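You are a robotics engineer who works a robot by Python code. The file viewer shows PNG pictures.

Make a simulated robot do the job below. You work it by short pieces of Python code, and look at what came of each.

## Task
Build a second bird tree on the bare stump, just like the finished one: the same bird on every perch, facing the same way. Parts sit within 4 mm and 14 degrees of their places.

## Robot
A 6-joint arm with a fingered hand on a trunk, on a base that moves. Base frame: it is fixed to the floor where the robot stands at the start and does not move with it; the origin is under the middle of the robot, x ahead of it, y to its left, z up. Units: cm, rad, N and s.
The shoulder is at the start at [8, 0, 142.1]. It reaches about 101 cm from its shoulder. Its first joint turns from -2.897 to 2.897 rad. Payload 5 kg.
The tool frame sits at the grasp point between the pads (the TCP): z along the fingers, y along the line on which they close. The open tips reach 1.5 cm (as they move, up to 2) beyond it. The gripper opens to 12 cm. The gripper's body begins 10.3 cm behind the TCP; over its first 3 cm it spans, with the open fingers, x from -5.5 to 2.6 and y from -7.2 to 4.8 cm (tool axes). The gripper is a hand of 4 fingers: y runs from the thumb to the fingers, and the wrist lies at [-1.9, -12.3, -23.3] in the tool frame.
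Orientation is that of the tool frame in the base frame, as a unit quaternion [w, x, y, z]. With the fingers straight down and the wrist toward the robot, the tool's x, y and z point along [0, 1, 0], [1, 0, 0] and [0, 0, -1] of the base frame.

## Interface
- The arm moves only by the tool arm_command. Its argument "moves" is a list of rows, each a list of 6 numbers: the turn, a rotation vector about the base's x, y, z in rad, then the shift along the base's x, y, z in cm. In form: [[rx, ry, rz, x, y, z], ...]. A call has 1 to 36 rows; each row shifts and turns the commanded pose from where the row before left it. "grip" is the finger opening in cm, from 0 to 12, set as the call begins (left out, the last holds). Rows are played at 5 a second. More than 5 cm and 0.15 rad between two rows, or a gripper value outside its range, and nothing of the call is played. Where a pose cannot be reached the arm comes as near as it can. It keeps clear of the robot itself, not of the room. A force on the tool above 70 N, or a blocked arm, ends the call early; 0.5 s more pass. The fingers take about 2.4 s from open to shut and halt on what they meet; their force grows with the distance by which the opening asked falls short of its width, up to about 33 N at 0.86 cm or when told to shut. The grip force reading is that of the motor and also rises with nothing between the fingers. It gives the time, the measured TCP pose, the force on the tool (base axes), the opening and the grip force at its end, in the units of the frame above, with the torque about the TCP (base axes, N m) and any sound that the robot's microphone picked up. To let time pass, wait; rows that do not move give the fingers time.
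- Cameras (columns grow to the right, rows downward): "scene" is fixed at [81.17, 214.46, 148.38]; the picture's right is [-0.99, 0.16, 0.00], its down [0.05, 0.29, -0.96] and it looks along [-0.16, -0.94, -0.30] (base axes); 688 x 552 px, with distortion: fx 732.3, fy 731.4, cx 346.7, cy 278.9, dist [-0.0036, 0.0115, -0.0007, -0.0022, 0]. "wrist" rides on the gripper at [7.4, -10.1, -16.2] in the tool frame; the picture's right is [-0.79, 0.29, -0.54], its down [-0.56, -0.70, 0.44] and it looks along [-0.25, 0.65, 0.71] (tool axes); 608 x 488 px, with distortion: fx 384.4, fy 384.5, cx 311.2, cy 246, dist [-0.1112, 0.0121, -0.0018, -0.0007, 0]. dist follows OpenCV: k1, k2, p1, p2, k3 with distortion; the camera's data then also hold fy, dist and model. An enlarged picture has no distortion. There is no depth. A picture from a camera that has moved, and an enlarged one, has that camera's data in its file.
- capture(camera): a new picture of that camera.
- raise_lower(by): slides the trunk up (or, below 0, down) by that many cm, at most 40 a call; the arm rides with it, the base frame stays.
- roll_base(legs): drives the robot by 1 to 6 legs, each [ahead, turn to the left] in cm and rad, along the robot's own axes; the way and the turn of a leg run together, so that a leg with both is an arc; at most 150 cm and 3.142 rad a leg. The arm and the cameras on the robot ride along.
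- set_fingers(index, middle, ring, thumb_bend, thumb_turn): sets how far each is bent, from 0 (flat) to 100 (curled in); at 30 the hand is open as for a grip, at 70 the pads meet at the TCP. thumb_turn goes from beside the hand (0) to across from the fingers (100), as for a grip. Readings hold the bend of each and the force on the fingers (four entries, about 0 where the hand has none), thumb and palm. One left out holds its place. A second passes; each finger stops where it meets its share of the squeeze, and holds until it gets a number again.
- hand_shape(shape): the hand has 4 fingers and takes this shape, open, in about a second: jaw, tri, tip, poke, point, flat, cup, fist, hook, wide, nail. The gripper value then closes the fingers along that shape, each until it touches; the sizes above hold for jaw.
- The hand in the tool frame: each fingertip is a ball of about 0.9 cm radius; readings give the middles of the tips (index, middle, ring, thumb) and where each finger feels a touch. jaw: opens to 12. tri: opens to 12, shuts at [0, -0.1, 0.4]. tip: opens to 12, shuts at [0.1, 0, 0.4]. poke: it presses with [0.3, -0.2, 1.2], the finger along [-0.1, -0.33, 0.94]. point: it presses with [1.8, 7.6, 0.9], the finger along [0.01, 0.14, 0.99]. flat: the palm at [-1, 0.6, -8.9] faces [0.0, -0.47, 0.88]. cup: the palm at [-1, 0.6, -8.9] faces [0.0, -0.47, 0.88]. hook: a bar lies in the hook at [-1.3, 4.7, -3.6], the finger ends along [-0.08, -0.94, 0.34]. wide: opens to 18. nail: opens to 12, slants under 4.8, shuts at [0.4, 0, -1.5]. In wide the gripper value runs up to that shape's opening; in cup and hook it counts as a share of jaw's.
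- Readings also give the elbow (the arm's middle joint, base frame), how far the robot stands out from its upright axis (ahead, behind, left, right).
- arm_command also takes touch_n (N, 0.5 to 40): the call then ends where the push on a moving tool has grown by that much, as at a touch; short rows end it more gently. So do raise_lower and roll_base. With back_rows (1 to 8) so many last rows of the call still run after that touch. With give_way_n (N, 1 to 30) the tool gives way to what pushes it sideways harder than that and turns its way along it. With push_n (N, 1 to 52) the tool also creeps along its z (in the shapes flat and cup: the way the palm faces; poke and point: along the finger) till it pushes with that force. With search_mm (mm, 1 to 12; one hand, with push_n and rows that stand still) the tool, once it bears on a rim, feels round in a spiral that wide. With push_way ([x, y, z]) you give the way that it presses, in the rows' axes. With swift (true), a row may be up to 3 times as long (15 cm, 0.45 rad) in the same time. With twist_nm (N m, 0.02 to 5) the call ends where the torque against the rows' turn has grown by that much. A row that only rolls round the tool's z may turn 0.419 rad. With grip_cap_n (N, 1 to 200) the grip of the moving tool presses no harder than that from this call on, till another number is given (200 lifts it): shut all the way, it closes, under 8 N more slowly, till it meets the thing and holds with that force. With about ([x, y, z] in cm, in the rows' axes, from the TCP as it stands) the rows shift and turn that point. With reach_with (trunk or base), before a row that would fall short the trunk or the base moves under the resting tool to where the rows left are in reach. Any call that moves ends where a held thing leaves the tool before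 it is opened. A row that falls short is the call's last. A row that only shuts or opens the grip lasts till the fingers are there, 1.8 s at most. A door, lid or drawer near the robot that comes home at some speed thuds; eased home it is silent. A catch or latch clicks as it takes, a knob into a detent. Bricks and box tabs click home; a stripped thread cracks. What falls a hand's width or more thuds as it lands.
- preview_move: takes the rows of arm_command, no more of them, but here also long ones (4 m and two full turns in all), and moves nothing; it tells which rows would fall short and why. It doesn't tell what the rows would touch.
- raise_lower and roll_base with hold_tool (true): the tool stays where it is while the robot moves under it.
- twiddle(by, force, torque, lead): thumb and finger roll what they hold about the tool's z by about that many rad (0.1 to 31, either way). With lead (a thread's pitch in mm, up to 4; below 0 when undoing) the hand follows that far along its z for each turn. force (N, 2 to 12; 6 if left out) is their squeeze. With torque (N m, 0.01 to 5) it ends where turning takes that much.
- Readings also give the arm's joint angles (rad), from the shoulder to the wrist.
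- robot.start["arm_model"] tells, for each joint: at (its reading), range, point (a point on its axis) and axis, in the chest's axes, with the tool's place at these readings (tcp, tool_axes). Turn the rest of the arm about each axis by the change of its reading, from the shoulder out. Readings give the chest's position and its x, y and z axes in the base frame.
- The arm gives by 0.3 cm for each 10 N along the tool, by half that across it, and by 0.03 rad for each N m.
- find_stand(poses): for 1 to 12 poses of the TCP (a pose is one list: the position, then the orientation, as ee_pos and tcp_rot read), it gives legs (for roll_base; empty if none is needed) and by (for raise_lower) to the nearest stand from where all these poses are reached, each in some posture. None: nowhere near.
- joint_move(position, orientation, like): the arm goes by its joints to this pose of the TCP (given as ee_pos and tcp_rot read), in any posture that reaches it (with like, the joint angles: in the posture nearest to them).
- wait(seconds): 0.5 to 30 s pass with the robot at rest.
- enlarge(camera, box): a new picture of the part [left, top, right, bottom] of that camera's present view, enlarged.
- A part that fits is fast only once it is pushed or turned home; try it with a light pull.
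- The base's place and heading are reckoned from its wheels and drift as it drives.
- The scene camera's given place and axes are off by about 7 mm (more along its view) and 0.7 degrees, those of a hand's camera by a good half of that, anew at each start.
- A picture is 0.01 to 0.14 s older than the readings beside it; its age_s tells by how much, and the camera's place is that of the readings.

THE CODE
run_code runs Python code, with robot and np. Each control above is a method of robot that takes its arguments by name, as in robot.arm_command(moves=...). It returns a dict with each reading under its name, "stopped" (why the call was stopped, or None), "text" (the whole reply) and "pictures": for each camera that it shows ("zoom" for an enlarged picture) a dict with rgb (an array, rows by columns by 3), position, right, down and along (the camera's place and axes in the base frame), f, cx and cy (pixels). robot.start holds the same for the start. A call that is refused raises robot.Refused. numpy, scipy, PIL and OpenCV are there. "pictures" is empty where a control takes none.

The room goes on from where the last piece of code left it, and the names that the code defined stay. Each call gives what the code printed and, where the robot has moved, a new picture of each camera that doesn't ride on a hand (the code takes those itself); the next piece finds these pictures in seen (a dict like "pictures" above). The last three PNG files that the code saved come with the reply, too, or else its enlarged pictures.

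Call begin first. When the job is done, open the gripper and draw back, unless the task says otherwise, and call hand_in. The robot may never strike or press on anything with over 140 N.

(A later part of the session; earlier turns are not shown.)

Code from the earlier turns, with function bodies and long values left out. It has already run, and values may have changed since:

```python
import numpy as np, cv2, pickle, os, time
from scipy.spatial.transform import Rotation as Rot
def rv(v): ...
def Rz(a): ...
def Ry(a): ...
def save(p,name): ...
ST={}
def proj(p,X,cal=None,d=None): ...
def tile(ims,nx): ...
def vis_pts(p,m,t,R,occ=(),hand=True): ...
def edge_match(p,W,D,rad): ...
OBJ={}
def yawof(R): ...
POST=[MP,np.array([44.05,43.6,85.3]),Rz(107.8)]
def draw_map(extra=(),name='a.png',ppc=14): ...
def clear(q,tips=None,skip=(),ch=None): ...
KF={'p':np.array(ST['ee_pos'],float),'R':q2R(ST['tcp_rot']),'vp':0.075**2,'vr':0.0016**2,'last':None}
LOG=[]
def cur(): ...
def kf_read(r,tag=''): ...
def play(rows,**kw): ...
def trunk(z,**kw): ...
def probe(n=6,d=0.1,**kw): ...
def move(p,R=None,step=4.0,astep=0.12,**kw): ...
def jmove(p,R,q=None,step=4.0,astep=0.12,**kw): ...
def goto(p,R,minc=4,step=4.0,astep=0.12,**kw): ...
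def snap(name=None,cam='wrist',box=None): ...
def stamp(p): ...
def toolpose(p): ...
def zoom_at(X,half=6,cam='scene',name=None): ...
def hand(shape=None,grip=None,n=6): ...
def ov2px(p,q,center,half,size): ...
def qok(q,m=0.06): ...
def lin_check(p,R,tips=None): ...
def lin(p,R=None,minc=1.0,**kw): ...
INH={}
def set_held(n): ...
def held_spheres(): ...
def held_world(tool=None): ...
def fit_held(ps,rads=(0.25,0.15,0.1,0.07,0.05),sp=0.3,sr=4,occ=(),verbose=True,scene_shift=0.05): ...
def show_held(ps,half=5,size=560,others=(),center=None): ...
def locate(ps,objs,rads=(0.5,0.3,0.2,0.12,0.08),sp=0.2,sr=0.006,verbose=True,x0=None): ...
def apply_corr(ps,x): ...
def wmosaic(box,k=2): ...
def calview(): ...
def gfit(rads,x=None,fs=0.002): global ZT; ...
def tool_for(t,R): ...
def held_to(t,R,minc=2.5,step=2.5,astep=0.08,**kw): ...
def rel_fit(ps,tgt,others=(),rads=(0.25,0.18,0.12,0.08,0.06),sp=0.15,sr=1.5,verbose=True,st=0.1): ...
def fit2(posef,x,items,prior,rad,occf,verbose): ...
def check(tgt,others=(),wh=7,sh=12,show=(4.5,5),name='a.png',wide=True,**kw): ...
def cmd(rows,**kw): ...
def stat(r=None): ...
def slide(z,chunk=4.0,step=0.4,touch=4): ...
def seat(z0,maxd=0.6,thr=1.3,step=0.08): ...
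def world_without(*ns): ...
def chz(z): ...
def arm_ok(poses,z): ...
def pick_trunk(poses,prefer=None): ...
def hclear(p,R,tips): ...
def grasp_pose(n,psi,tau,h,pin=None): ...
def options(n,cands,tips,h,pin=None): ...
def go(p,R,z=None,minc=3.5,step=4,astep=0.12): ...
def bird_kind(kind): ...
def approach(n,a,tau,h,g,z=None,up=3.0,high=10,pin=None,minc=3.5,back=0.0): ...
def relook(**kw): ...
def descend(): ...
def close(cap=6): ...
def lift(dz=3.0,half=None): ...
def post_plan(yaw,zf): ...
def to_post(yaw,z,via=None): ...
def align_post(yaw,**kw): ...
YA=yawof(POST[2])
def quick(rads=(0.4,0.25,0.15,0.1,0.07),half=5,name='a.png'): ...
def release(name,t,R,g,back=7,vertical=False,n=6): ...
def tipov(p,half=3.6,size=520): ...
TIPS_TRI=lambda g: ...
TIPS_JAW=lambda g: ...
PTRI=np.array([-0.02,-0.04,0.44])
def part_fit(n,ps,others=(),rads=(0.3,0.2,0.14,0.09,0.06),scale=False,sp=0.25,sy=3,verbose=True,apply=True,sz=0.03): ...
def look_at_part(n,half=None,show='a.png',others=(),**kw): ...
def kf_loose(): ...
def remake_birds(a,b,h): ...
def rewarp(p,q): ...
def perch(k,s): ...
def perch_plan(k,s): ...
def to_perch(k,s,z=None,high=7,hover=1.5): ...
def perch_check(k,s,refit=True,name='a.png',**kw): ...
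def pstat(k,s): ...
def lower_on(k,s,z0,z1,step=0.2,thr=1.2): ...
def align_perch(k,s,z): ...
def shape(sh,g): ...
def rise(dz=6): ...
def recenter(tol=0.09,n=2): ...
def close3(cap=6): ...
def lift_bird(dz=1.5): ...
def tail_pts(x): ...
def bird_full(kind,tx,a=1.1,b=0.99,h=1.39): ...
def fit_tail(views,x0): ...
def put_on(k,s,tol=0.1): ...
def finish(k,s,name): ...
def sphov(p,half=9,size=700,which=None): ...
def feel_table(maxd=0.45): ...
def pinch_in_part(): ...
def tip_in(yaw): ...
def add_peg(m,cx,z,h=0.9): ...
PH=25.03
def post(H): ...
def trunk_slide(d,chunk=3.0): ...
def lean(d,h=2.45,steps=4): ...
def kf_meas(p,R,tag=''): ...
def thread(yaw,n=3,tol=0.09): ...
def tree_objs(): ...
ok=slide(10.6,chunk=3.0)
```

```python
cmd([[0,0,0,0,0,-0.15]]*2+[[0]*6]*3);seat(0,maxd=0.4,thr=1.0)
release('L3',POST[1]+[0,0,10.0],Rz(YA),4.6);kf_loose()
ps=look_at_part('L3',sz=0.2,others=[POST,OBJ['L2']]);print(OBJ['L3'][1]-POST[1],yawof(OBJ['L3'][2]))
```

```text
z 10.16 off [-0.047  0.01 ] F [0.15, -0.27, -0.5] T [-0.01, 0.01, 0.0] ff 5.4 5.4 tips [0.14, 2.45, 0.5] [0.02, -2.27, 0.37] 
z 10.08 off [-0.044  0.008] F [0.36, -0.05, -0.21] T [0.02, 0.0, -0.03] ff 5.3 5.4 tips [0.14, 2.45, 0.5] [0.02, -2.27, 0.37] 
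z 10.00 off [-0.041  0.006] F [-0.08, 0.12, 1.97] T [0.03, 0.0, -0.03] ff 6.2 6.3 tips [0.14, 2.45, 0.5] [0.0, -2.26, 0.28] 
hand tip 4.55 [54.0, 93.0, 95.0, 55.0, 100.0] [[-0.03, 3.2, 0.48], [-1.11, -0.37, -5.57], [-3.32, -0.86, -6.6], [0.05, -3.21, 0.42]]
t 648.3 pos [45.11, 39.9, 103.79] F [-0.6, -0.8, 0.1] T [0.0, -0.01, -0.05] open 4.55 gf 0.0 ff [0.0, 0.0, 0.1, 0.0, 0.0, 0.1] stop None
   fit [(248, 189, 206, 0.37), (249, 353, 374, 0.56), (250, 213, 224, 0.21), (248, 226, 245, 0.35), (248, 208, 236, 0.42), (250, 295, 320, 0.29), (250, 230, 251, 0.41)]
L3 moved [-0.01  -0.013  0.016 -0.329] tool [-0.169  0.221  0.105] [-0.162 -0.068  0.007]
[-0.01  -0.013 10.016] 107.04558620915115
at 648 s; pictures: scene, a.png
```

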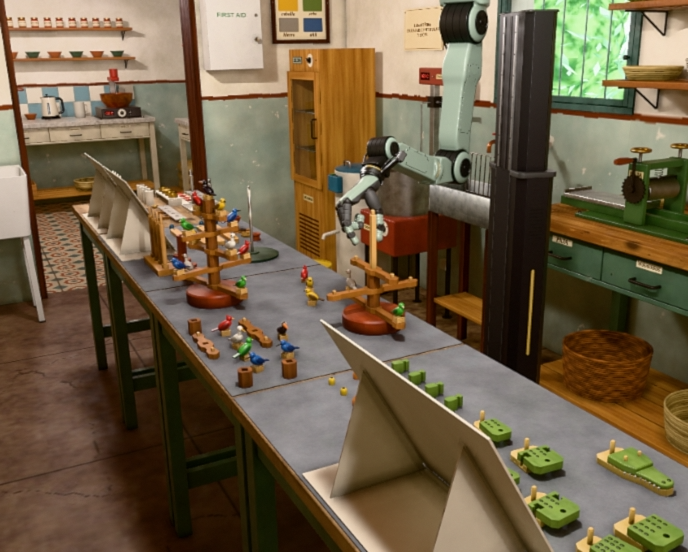

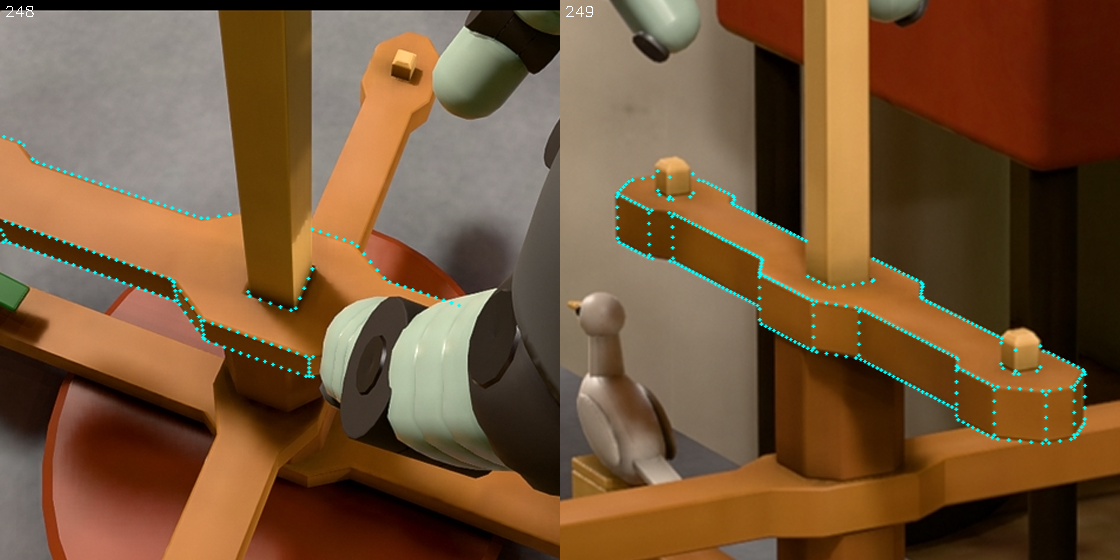

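```python
def away():
    p,B=cur();lin(p-B[:,2]*8-Rz(yawof(B))[:,0]*2,step=2,minc=0.3);print(clear(ST['joint angles']))
    lin(cur()[0]-Rz(yawof(B))[:,0]*4+[0,0,2],step=2.5,minc=1);print(clear(ST['joint angles']))
away();shape('tri',4.35)
for n in ['sp3','sp2','sp1']: options(n,[(a,t) for a in (0,45,90,135) for t in (28,35)],TIPS_TRI(4.35),2.5,PTRI)
draw_map()
```

```text
(8.449631793501275, 'parts')
(12.280848459047027, 'parts')
hand tri 4.28 [56.0, 55.0, 95.0, 55.0, 100.0] [[1.11, 3.0, 0.52], [-1.16, 3.04, 0.55], [-3.22, -0.83, -6.46], [0.01, -3.19, 0.3]]
sp3 a 0 psi 16 tau 28 hand (0.33, 'L5') [ 0.  -3.1  0.4] trunk None
sp3 a 0 psi 16 tau 35 hand (0.33, 'L5') [ 0.  -3.1  0.4] trunk None
sp3 a 45 psi 61 tau 28 hand (0.91, 'red1') [ 0.  -3.1  0.4] trunk (118, 5.9, np.float64(0.25))
sp3 a 45 psi 61 tau 35 hand (0.91, 'red1') [ 0.  -3.1  0.4] trunk (121, 4.5, np.float64(0.37))
sp3 a 90 psi 106 tau 28 hand (-1.71, 'FIN') [ -1.9 -12.3 -23.3] trunk None
sp3 a 90 psi 106 tau 35 hand (-3.48, 'FIN') [ -1.9 -12.3 -23.3] trunk None
sp3 a 135 psi 151 tau 28 hand (-0.74, 'FIN') [ -1.9 -12.3 -23.3] trunk None
sp3 a 135 psi 151 tau 35 hand (0.2, 'FIN') [ -1.8  -9.2 -18.9] trunk None
sp2 a 0 psi 12 tau 28 hand (2.86, 'blue1') [1.1 3.1 0.5] trunk None
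sp2 a 0 psi 12 tau 35 hand (2.93, 'blue1') [1.1 3.1 0.5] trunk None
sp2 a 45 psi 57 tau 28 hand (1.71, 'blue2') [-3.4  3.5 -5. ] trunk None
sp2 a 45 psi 57 tau 35 hand (1.13, 'blue2') [-3.4  3.5 -5.5] trunk None
sp2 a 90 psi 102 tau 28 hand (0.82, 'blue1') [-3.4  3.4 -3.5] trunk None
sp2 a 90 psi 102 tau 35 hand (0.31, 'blue1') [-3.4  3.4 -3.5] trunk (112, -2.2, np.float64(0.19))
sp2 a 135 psi 147 tau 28 hand (1.61, 'sp1') [-3.4  3.4 -3.5] trunk None
sp2 a 135 psi 147 tau 35 hand (1.13, 'blue1') [-3.4  0.2 -3.6] trunk None
sp1 a 0 psi 1 tau 28 hand (-0.19, 'blue1') [ 1.1  4.2 -1.3] trunk None
sp1 a 0 psi 1 tau 35 hand (-0.3, 'blue1') [ 1.1  4.2 -1.3] trunk None
sp1 a 45 psi 46 tau 28 hand (-0.73, 'blue1') [-3.4  2.9 -3.5] trunk None
sp1 a 45 psi 46 tau 35 hand (-0.94, 'blue1') [-3.4  2.9 -3.5] trunk None
sp1 a 90 psi 91 tau 28 hand (-0.3, 'blue1') [-3.4  0.2 -3.6] trunk None
sp1 a 90 psi 91 tau 35 hand (-0.44, 'blue1') [-3.4  0.2 -3.6] trunk None
sp1 a 135 psi 136 tau 28 hand (0.67, 'blue1') [ 0.2 -4.6 -2.8] trunk None
sp1 a 135 psi 136 tau 35 hand (0.37, 'blue1') [ 0.2 -4.6 -2.8] trunk None
at 656 s; pictures: scene, a.png
```

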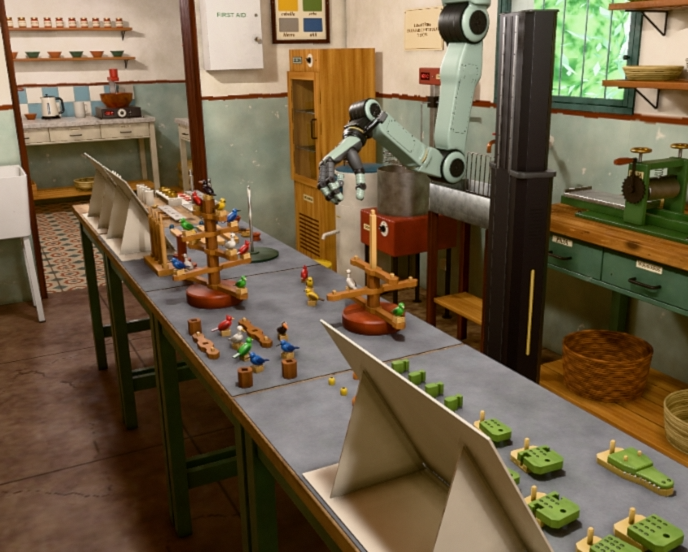

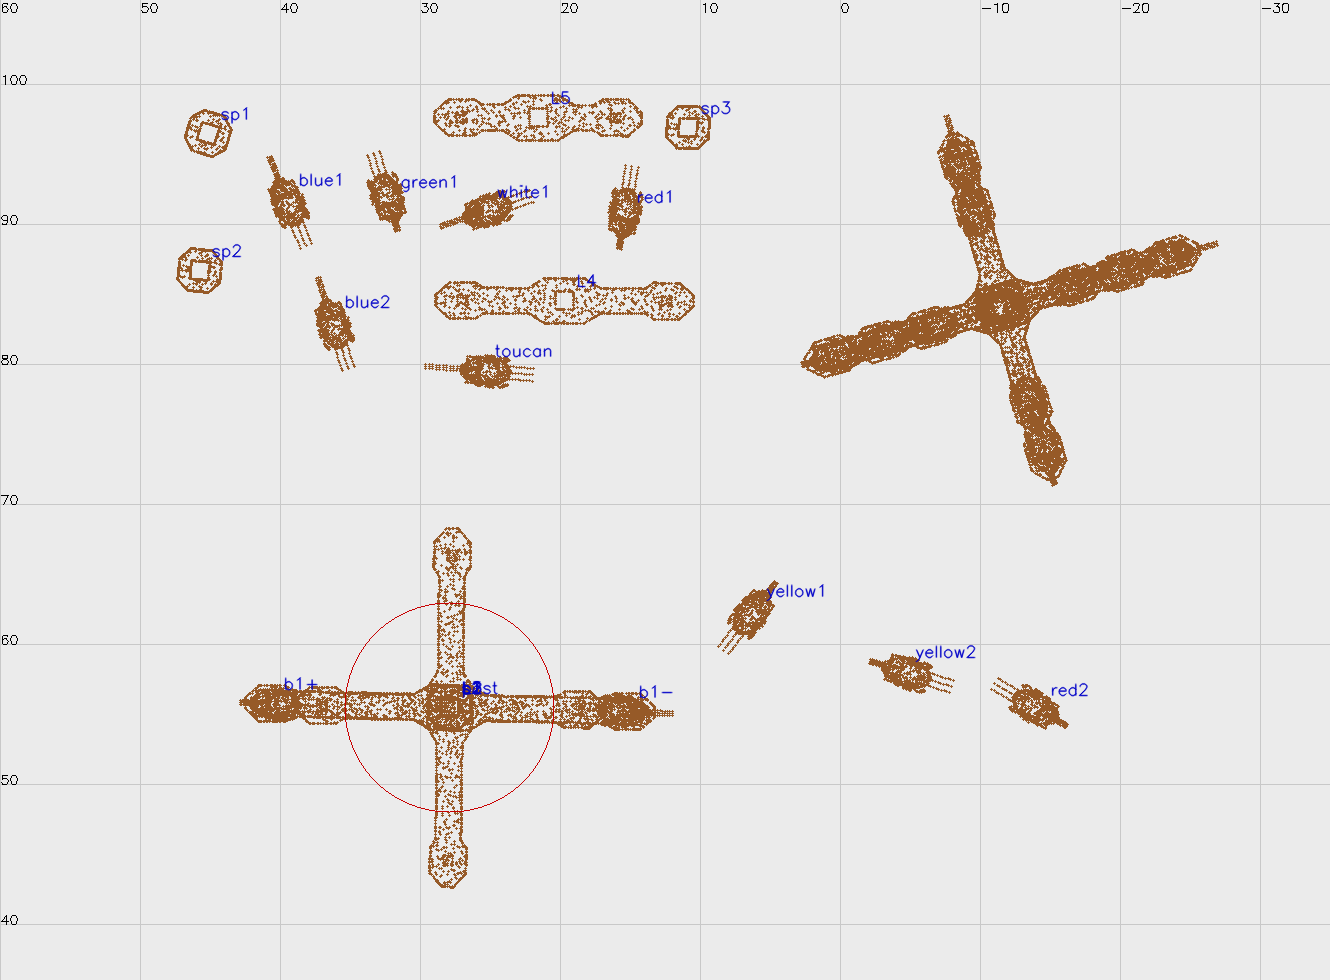

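```python
options('sp3',[(45,32)],TIPS_TRI(4.35),2.4,PTRI)
ps=approach('sp3',45,32,2.4,4.35,z=121,up=3.5,high=9,pin=PTRI)
```

```text
sp3 a 45 psi 61 tau 32 hand (0.86, 'red1') [ 0.  -3.1  0.4] trunk (121, 5.0, np.float64(0.29))
way down (3.247333061564226, 'parts')
   fit [(251, 100, 100, 0.31), (252, 230, 255, 0.31)]
sp3 moved [ 0.069  0.022 -0.022 -0.764] tool [ 0.116  0.112 -0.007] [ 0.014 -0.009 -0.001]
at 668 s; pictures: scene, a.png
```

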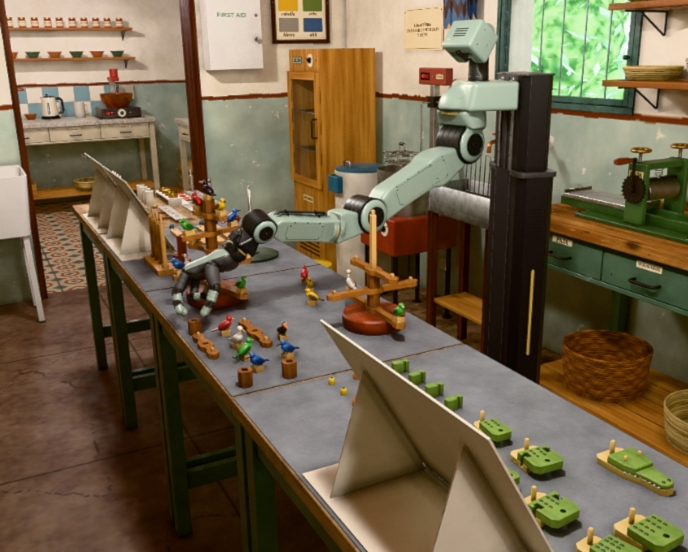

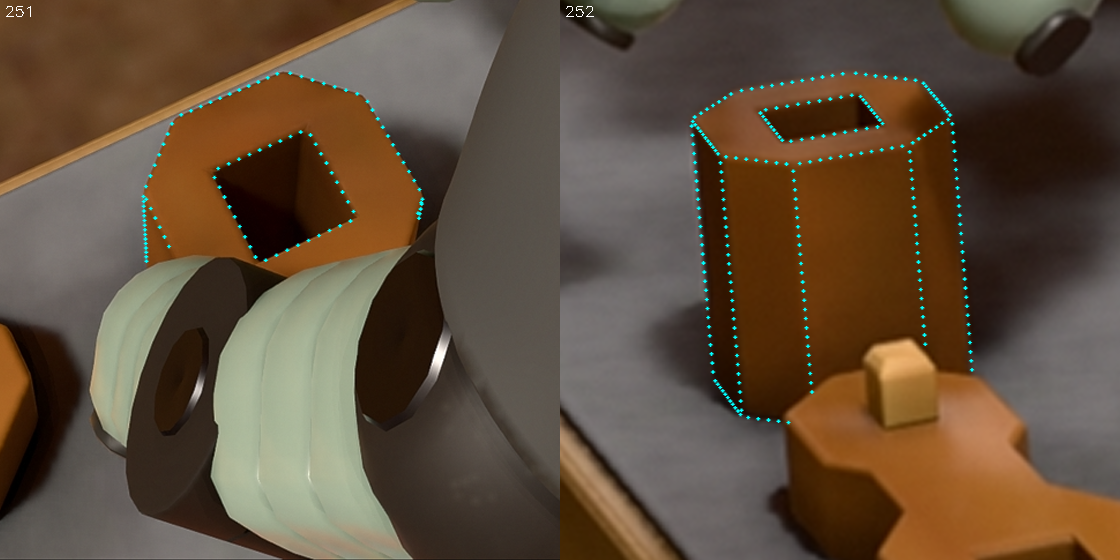

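```python
descend();recenter(0.08,n=3)
```

```text
hand clearance (0.84, 'red1', array([ 0. , -3.2,  0.3]))
t 671.3 pos [88.66, 39.89, 84.62] F [-0.3, -0.3, 0.5] T [-0.03, 0.02, 0.01] open 4.28 gf 0.0 ff [0.1, 0.0, 0.1, 0.0, 0.1, 0.0] stop None
   fit [(253, 198, 237, 0.34), (254, 242, 253, 0.36)]
sp3 moved [ 0.     0.01  -0.006  0.174] tool [-0.034 -0.079  0.002] [ 0.047 -0.003 -0.003]
grasp error (tool axes) [-0.086  0.01  -0.06 ] z 0.01
   fit [(255, 192, 228, 0.36), (256, 241, 253, 0.37)]
sp3 moved [-0.001 -0.005 -0.003  0.112] tool [0.027 0.03  0.05 ] [ 0.047 -0.003 -0.003]
grasp error (tool axes) [ 0.046  0.007 -0.037] z 0.06
at 672 s; pictures: scene, b.png
```

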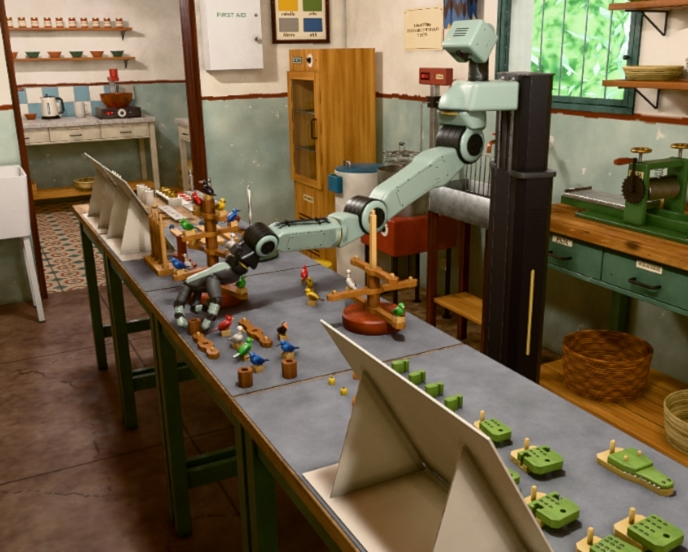

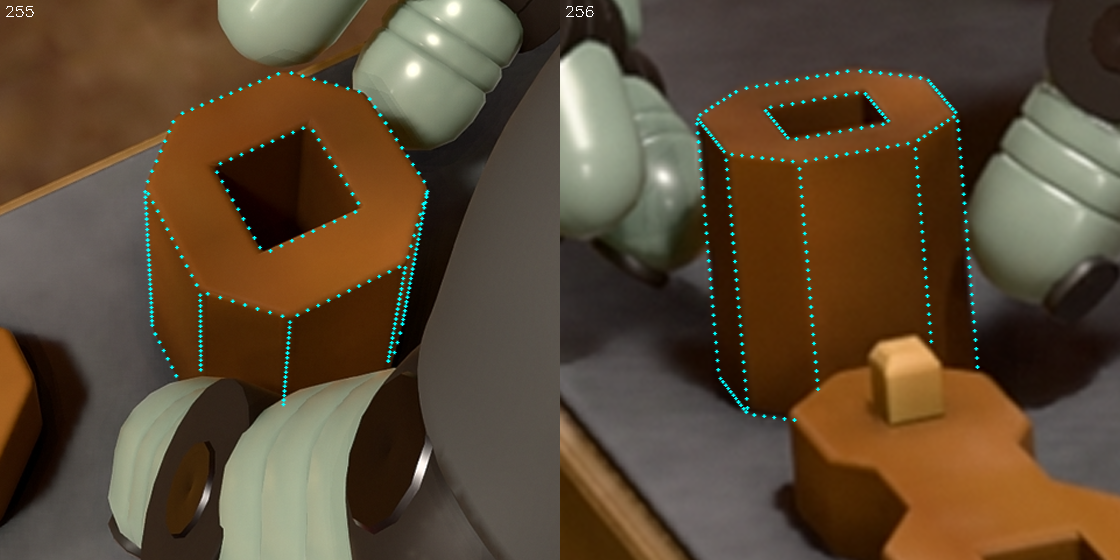

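```python
close3(6);ps=lift(2);print(pinch_in_part())
```

```text
t 675.9 pos [88.64, 39.97, 84.65] F [-0.3, 1.2, 0.5] T [-0.01, 0.01, -0.02] open 2.58 gf 5.7 ff [2.3, 2.9, 0.1, 0.0, 4.9, 0.0] stop None
[[1.1, 1.82, 0.53], [-1.24, 2.21, 0.4], [-3.34, -0.53, -7.81], [0.02, -2.45, 0.3]] [[0.71, 1.36, 0.19], [-0.96, 1.4, 0.52], None, [-0.11, -1.64, 0.31]]
t 678.2 pos [88.73, 40.07, 86.6] F [0.7, 0.6, -0.5] T [-0.02, 0.01, -0.03] open 2.53 gf 5.7 ff [1.7, 3.5, 0.0, 0.1, 5.0, 0.0] stop None
[[1.1, 1.82, 0.53], [-1.22, 2.21, 0.52], [-3.34, -0.53, -7.81], [0.02, -2.45, 0.3]] [[0.67, 1.31, 0.3], [-0.97, 1.5, 0.55], None, [-0.09, -1.63, 0.27]]
   fit [(257, 46, 179, 0.81), (258, 205, 249, 0.59)]
held: change [ 0.047  0.012 -0.167 -4.901  1.641  3.777] scene shift [ 0.004 -0.     0.004] | in tool [-1.268  0.006  2.358] | world [88.898 40.25  84.002] yaw 9.92 tilt [-2.685 -0.237]
[array([ 1.487, -0.413,  2.704]), array([ 0.787, -1.501,  1.649]), array([-1.219,  0.941,  2.46 ])]
at 678 s; pictures: scene, a.png
```

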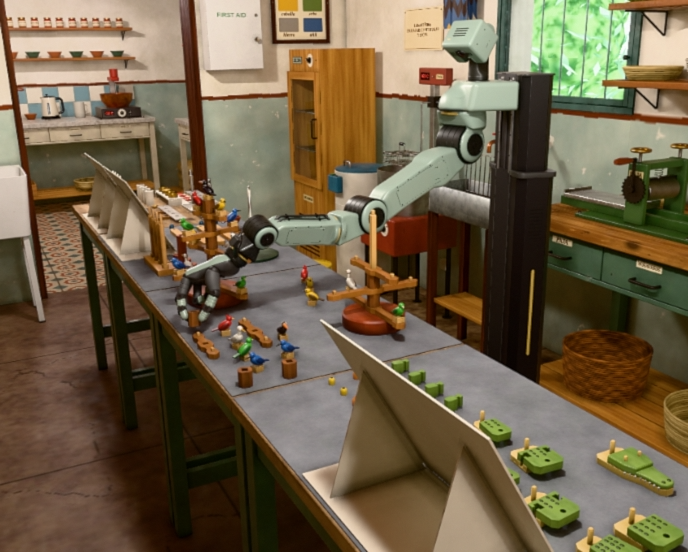

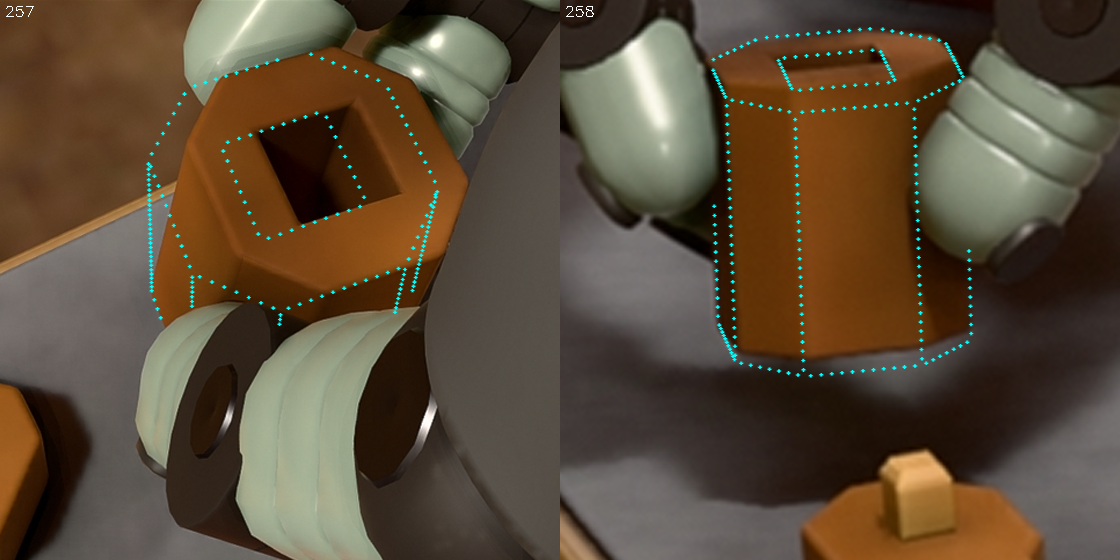

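```python
def score_held(ps,occ=()):
    sc=0;n=0
    for p in ps:
        t,R=held_world(toolpose(p));t=t+(INH.get('sshift',0) if p['cam']=='scene' else 0);m=INH['m'];v=vis_pts(p,m,t,R,occ)
        if v.sum()<4: continue
        W=m.P[v]@R.T+t;q,nn,ok,w=edge_match(p,W,m.D[v]@R.T,0.06);d=np.abs(((proj(p,W)-q)*nn).sum(1))
        sc+=(ok*w*np.exp(-0.5*(d/1.2)**2)).mean();n+=1
    return sc/n
def multi_fit(ps,angs=(0,-6,6,-12,12),shifts=((0,0,0),),piv=None,rads=(0.3,0.2,0.14,0.1,0.06),occ=(),show=3.6):
    t0,R0=INH['t'].copy(),INH['R'].copy();piv=np.array([0,0,0.45]) if piv is None else piv;res=[]
    for a in angs:
        for s in shifts:
            D=Ry(a);INH['t']=piv+D@(t0-piv)+s;INH['R']=D@R0
            fit_held(ps,rads=rads,scene_shift=0.08,sr=6,sp=0.4,occ=occ,verbose=False);res.append((score_held(ps,occ),a,s,INH['t'].copy(),INH['R'].copy(),INH['sshift']))
    res.sort(key=lambda r:-r[0]);print([(round(r[0],2),r[1],r[2]) for r in res]);INH['t'],INH['R'],INH['sshift']=res[0][3:];held_spheres()
    t,R=held_world();print('world',t,'yaw %.1f'%yawof(R),'tilt',np.degrees(R[:2,2]),'eff tau %.1f'%np.degrees(np.arcsin(INH['R'][0,2])),pinch_in_part())
    if show: save(tile(show_held(ps[:2],show,560),2),'a.png')
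INH['t'],INH['R']=INH['t0'].copy(),INH['R0'].copy();multi_fit(ps,occ=list(OBJ.values()))
```

```text
[(np.float64(0.73), 6, (0, 0, 0)), (np.float64(0.73), 12, (0, 0, 0)), (np.float64(0.35), 0, (0, 0, 0)), (np.float64(0.3), -6, (0, 0, 0)), (np.float64(0.26), -12, (0, 0, 0))]
world [88.87  40.277 84.032] yaw 11.5 tilt [-1.176 -7.696] eff tau 24.7 [array([ 1.498, -0.127,  2.712]), array([ 0.766, -1.326,  1.809]), array([-1.171,  1.258,  2.282])]
at 678 s; pictures: a.png
```

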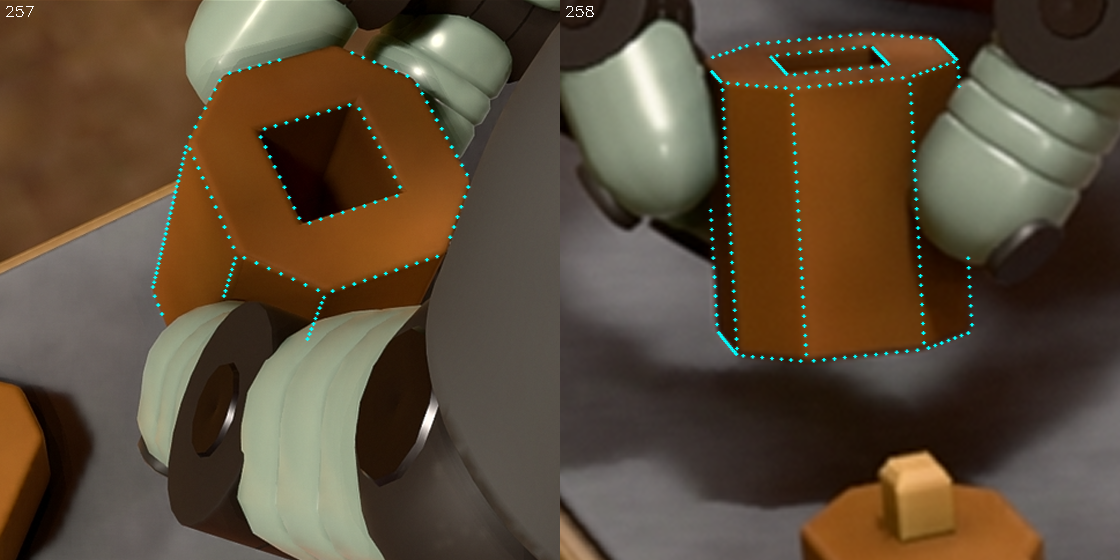

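```python
q=ST['joint angles'];print([clear(q,ch=chz(z)) for z in (121,124,128,134,140,155)])
o=post_plan(YA-90,11.4)
trunk(155.7);ps=quick(name=None)
p,B=tool_for(POST[1]+[0,0,PH+4.5],Rz(YA-90));go(p,B,None,minc=3.0,step=2.5,astep=0.08)
kf_loose();probe(4);t,R=held_world();ps=[zoom_at(t+[0,0,1],5,'wrist'),zoom_at(t,12)];multi_fit(ps,angs=(0,4,8))
```

```text
[(1.4423045828834375, 'table'), (4.012015163781912, 'parts'), (6.283172182660969, 'parts'), (8.520905071393669, 'parts'), (9.462433665218285, 'parts'), (17.713251184348827, 'parts')]
hand [(4.84, 'post'), (1.76, 'post'), (0.56, 'post'), (0.56, 'post'), (0.56, 'post'), (0.56, 'post')]
trunk (155.7, 13.8, 0.25)
   fit [(259, 136, 147, 0.35), (260, 175, 207, 0.52)]
held: change [ 0.12  -0.059 -0.012 -0.64   3.839  1.938] scene shift [ 0.144 -0.021  0.173] | in tool [-1.061 -0.094  2.352] | world [ 88.783  40.457 118.38 ] yaw 9.16 tilt [ -2.924 -11.106]
[(np.float64(0.78), 4, (0, 0, 0)), (np.float64(0.77), 8, (0, 0, 0)), (np.float64(0.77), 0, (0, 0, 0))]
world [ 44.121  43.447 115.325] yaw 17.1 tilt [0.564 0.476] eff tau 21.6 [array([1.531, 0.048, 2.595]), array([ 0.81 , -1.454,  1.855]), array([-1.061,  1.077,  2.13 ])]
at 691 s; pictures: scene, a.png
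```

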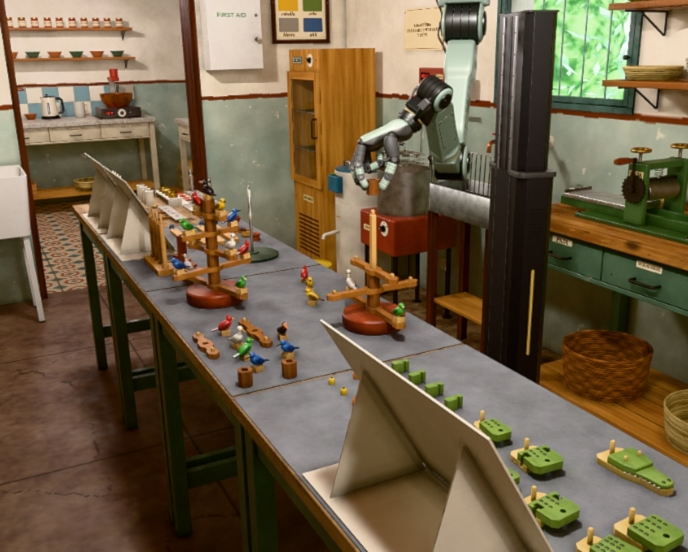

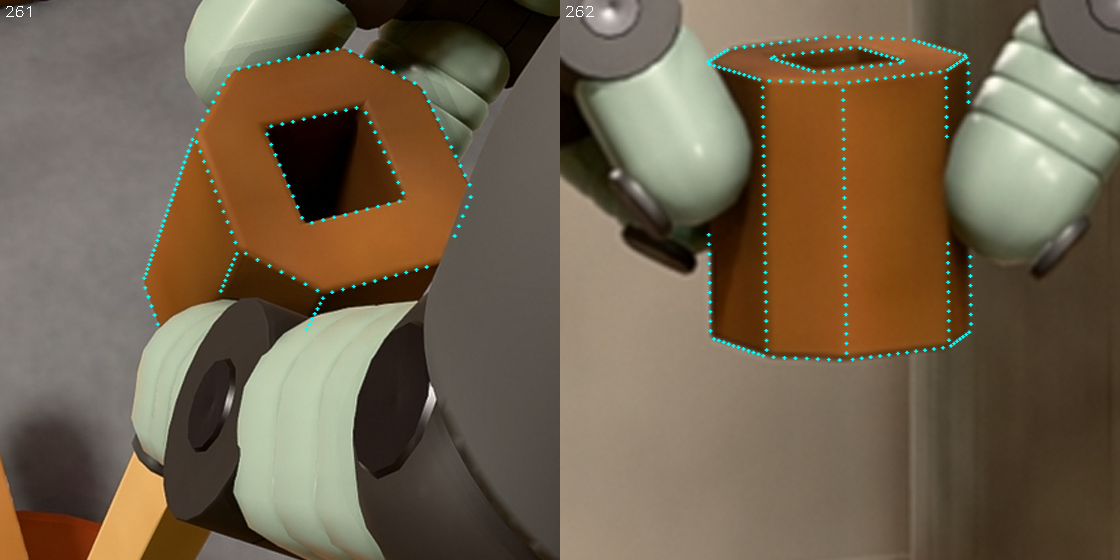

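```python
def onto_post(yaw):
    held_to(POST[1]+[0,0,PH+1.8],yaw,minc=None,step=1);probe(2)
    for i in range(3):
        ps=check([POST],wh=6,show=(3.5,4),sr=3,sp=0.2,st=0.2,others=tree_objs(),name='b.png',verbose=False);e=held_world()[0]-POST[1];print('offset',e,'tilt',np.degrees(held_world()[1][:2,2]))
        if i>0 and np.linalg.norm(e[:2])<0.15: break
        held_to(POST[1]+[0,0,PH+1.5],yaw,minc=None,step=0.4,astep=0.03)
    else: return False
    r=held_to(POST[1]+[0,0,PH+0.25],yaw,minc=None,step=0.3,touch_n=3);stat()
    ps=check([POST],wh=5,show=(2.5,4),sr=2,st=0.15,others=tree_objs(),verbose=False);print('offset',held_world()[0]-POST[1],'tilt',np.degrees(held_world()[1][:2,2]));return not r['stopped']
if onto_post(YA-90): print(thread(YA-90))
```

```text
offset [-0.166  0.392 26.907] tilt [0.008 0.073]
offset [-0.011  0.01  26.487] tilt [-0.016  0.015]
z 25.28 off [ 0.003 -0.002] F [0.2, 0.4, 0.1] T [-0.01, -0.03, -0.01] ff 1.7 5.3 tips [1.16, 1.78, 0.55] [0.0, -2.37, 0.29] 
offset [ 0.11 -0.04 25.27] tilt [-0.242 -0.028]
offset [-0.012  0.025 25.268]
z 24.26 off [-0.01  0.02] F [0.29, -0.08, -0.47] T [0.0, 0.0, 0.01] ff 1.3 5.5 tips [1.02, 1.83, 0.41] [0.09, -2.37, 0.24] 
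z 23.75 off [-0.01  0.02] F [1.3, 0.2, 0.4] T [-0.02, 0.02, 0.02] ff 1.2 4.6 tips [1.14, 1.72, 0.47] [0.07, -2.43, 0.33] stopped in row 4: the force on
   fit [(275, 165, 177, 0.51), (276, 212, 241, 0.54), (277, 168, 177, 0.3), (275, 80, 82, 0.08), (276, 217, 226, 0.39), (277, 113, 113, 0.39)]
in-hand change [ 0.07   0.019 -0.256 -0.989  7.098  2.024] tool [-0.03  -0.033  0.002] [-0.008 -0.001  0.014] scene [ 0.083 -0.015  0.   ] 
 held at [ 44.139  43.682 109.506] yaw 15.50 tilt [-3.103 -6.618]
offset [ 0.004  0.032 24.013]
False
at 699 s; pictures: scene, b.png, a.png
```

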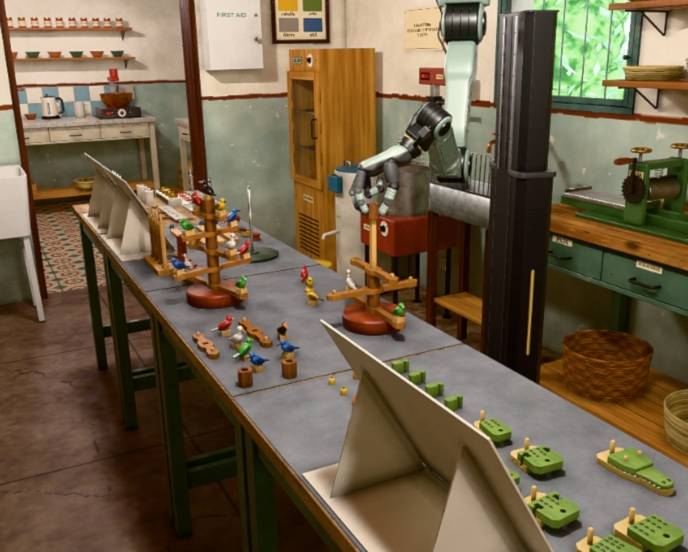

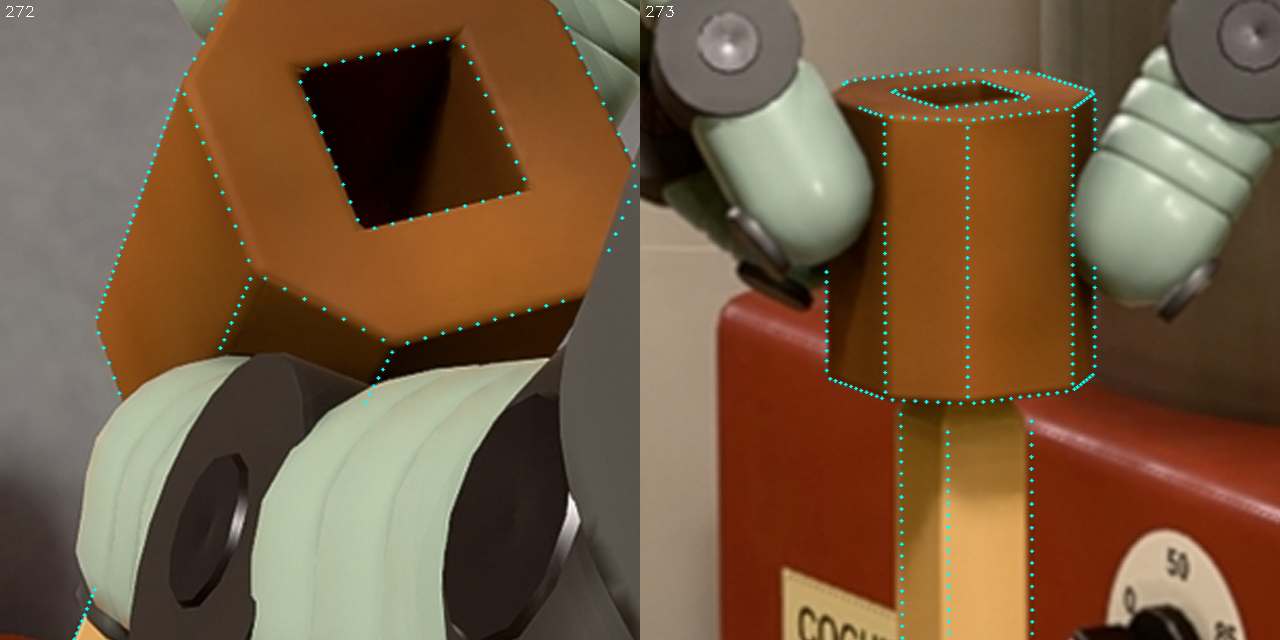

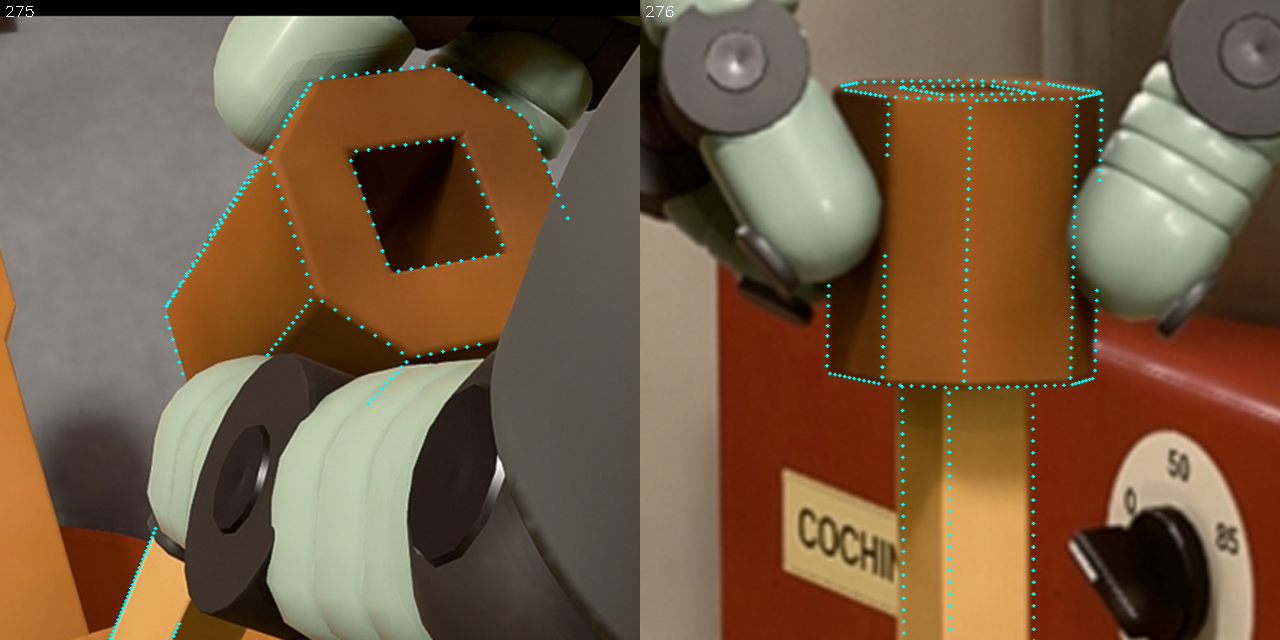

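```python
t0,R0=held_world();print(pinch_in_part())
r=cmd([[0,0,0,0.055,0.12,0.0]]*2+[[0]*6]*4);stat()
a,B=cur();INH['t'],INH['R']=B.T@(t0-a),B.T@(Rot.from_rotvec(Rot.from_matrix(R0@Rz(-(YA-90))).as_rotvec()*0.4).as_matrix()@Rz(YA-90))
ps=check([POST],wh=5,show=(3.5,4),sr=5,sp=0.3,others=tree_objs(),rads=(0.35,0.25,0.18,0.12,0.08,0.06));print('offset',held_world()[0]-POST[1],pinch_in_part(),ST['finger forces'])
```

```text
[array([1.51 , 0.21 , 2.294]), array([ 0.923, -1.233,  1.676]), array([-1.107,  1.338,  1.964])]
z 24.01 off [0.115 0.27 ] F [0.48, -0.28, -0.17] T [-0.01, -0.01, 0.0] ff 0.5 4.3 tips [1.08, 1.64, 0.52] [0.14, -2.31, 0.24] 
   fit [(278, 127, 133, 0.34), (279, 206, 229, 0.37), (280, 128, 133, 0.26), (278, 71, 71, 0.14), (279, 212, 218, 0.39), (280, 107, 110, 0.4)]
in-hand change [-0.139 -0.022  0.031 -1.127 -1.04   2.088] tool [0.038 0.079 0.074] [ 0.018 -0.015  0.006] scene [ 0.082 -0.021  0.018] 
 held at [ 44.122  43.639 109.497] yaw 14.31 tilt [-1.271 -1.701]
offset [-0.013 -0.011 24.003] [array([1.511, 0.471, 2.369]), array([ 1.048, -1.023,  1.71 ]), array([-0.925,  1.262,  2.026])] [0.5, 4.7, 0.0, 0.0, 4.3, 0.0]
at 700 s; pictures: scene, a.png
```

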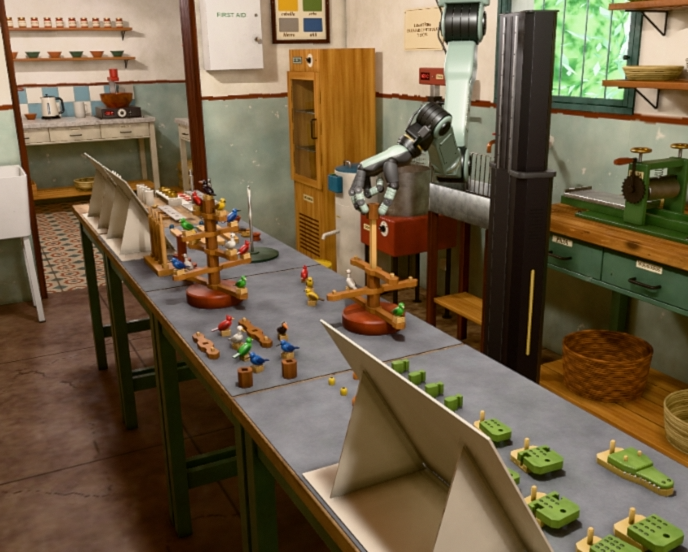

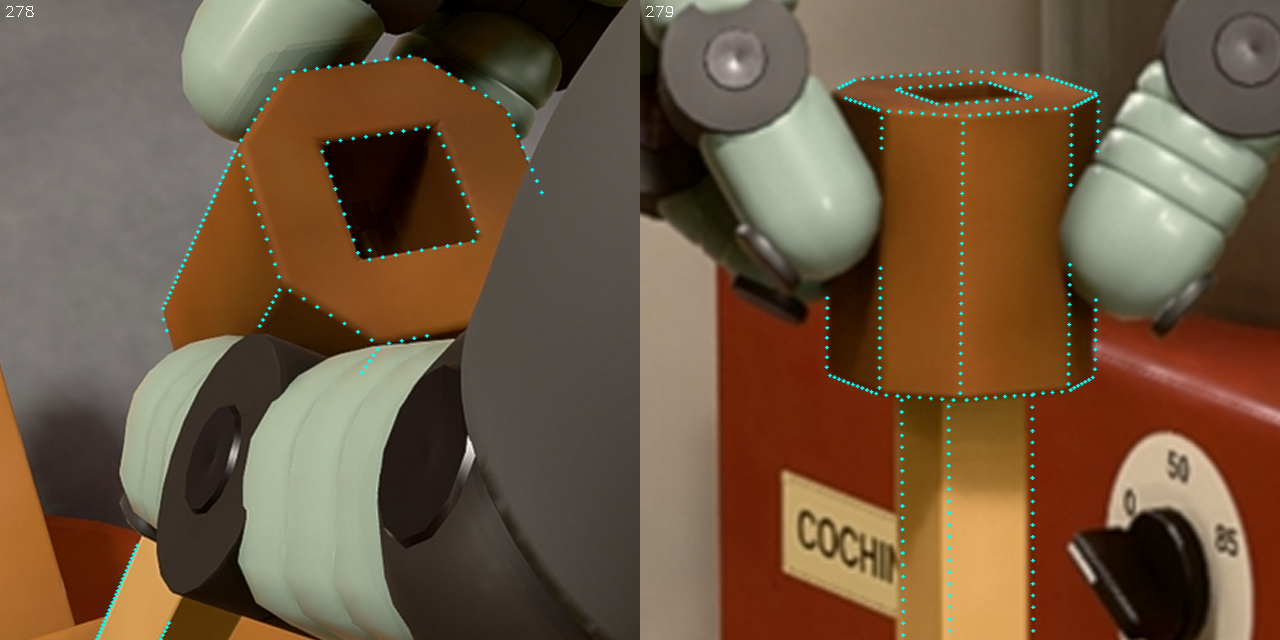

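```python
t,R=held_world();p,B=cur();pv=t+[0,0,2];D=Rz(2.0)
move(pv+D@(p-pv)+[0.03,0.04,0],D@B,step=0.3,astep=0.02);a,B=cur();INH['t'],INH['R']=B.T@(t-a),B.T@Rz(YA-91.5)
for i in range(3):
    r=cmd([[0,0,0,0,0,-0.25]]*3+[[0]*6]*3,touch_n=3);stat()
    if r['stopped'] or r['mean force'][2]>1.5: break
ps=check([POST],wh=5,show=(3.5,4),sr=5,sp=0.3,others=tree_objs(),rads=(0.35,0.25,0.18,0.12,0.08,0.06));print('offset',held_world()[0]-POST[1],pinch_in_part(),ST['finger forces'])
```

```text
z 23.25 off [-0.012 -0.015] F [1.94, -0.05, 0.52] T [0.02, -0.02, 0.01] ff 1.1 4.5 tips [1.08, 1.62, 0.45] [0.0, -2.37, 0.37] 
z 22.50 off [-0.009 -0.018] F [0.35, 0.45, 0.27] T [-0.01, 0.0, -0.01] ff 0.9 5.2 tips [1.08, 1.62, 0.45] [0.0, -2.37, 0.37] 
z 21.75 off [-0.006 -0.022] F [-0.24, 1.11, 0.2] T [0.02, 0.01, 0.02] ff 1.1 5.5 tips [1.08, 1.6, 0.53] [-0.04, -2.45, 0.27] 
   fit [(281, 145, 156, 0.31), (282, 135, 218, 0.76), (283, 148, 156, 0.36), (281, 79, 82, 0.18), (282, 203, 217, 0.38), (283, 85, 86, 0.48)]
in-hand change [ 0.157  0.04  -0.291  0.146 -0.398 -0.121] tool [-0.031 -0.053 -0.044] [-0.107  0.026  0.005] scene [ 0.081 -0.008 -0.035] 
 held at [ 44.126  43.59  107.529] yaw 16.01 tilt [0.252 0.461]
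offset [-0.009 -0.06  22.035] [array([1.368, 0.403, 2.292]), array([ 0.953, -1.086,  1.415]), array([-1.007,  1.33 ,  1.685])] [1.1, 4.0, 0.1, 0.0, 5.5, 0.1]
at 705 s; pictures: scene, a.png
```

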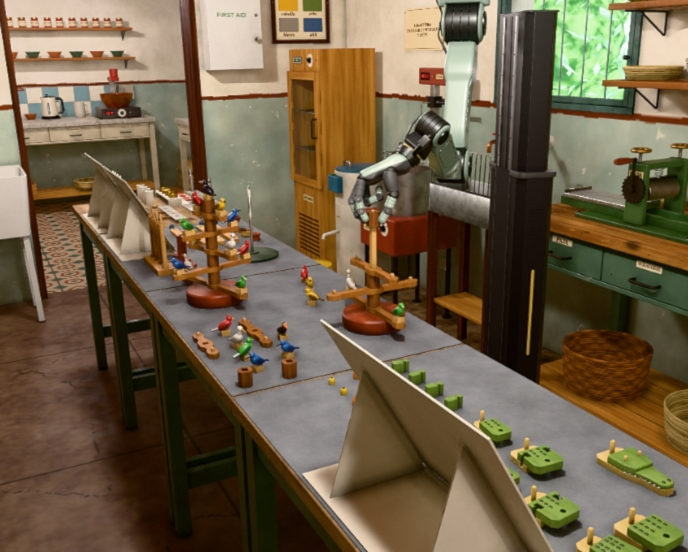

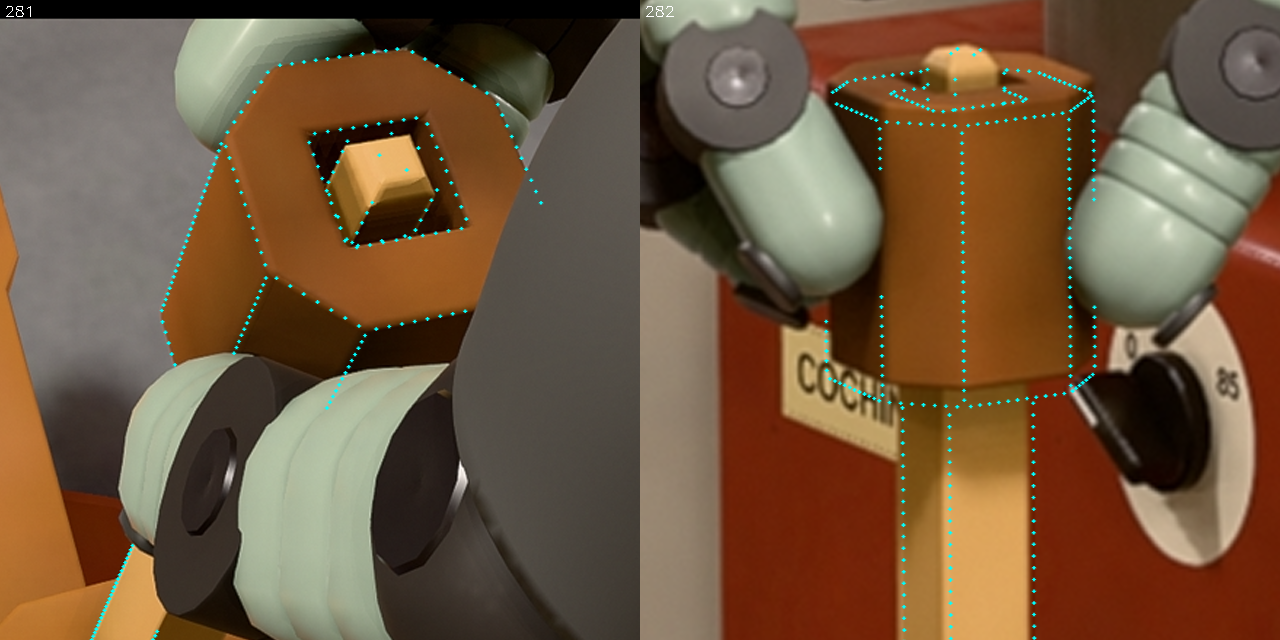

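```python
INH['t']=INH['t']+cur()[1].T@[0,0,0.15]
ps=check([POST],wh=5,show=(3.5,4),sr=3,sp=0.3,st=0.2,others=tree_objs(),rads=(0.35,0.25,0.18,0.12,0.08,0.06));print('offset',held_world()[0]-POST[1],pinch_in_part())
def slide_plan(zf,ds=(0,4,8),h=2.0):
    t,R=held_world();p,B=cur();pv=t+R@np.array([0,0,h]);ax=B[:,1].copy();ax[2]=0;ax/=np.linalg.norm(ax)
    if (rv(ax*0.01)@B)[2,0]<B[2,0]: ax=-ax
    for d in ds:
        D=rv(ax*np.radians(d));B2=D@B;p2=pv+D@(p-pv);z0=t[2]-POST[1][2];poses=[(p2+[0,0,z-z0],B2) for z in np.linspace(z0,zf,5)]
        print(d,'tau %.1f'%np.degrees(np.arcsin(B2[2,0])),[hclear(a,b,ST['fingertips'])[:2] for a,b in poses],arm_ok(poses,ST['chest position'][2]))
slide_plan(11.4)
```

```text
fit [(284, 148, 155, 0.39), (285, 195, 224, 0.38), (286, 148, 155, 0.34), (284, 66, 67, 0.19), (285, 208, 219, 0.37), (286, 78, 81, 0.43)]
in-hand change [-0.041 -0.042  0.096  0.029 -0.2    0.284] tool [ 0.012 -0.005  0.103] [-0.026 -0.009 -0.   ] scene [ 0.085 -0.026  0.036] 
 held at [ 44.101  43.59  107.675] yaw 15.75 tilt [0.429 0.616]
offset [-0.034 -0.06  22.182] [array([1.392, 0.39 , 2.254]), array([ 0.987, -1.1  ,  1.374]), array([-0.985,  1.308,  1.64 ])]
0 tau 21.3 [(0.52, 'post'), (0.52, 'post'), (0.52, 'post'), (0.25, 'post'), (-0.17, 'post')] (13.086434982234117, 0.4140785254810586)
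4 tau 25.3 [(0.51, 'post'), (0.51, 'post'), (0.51, 'post'), (0.51, 'post'), (0.51, 'post')] (13.557959992154103, np.float64(0.4568267838559164))
8 tau 29.3 [(0.5, 'post'), (0.5, 'post'), (0.5, 'post'), (0.5, 'post'), (0.5, 'post')] (14.064854746532024, np.float64(0.4228480922135834))
at 705 s; pictures: a.png
```

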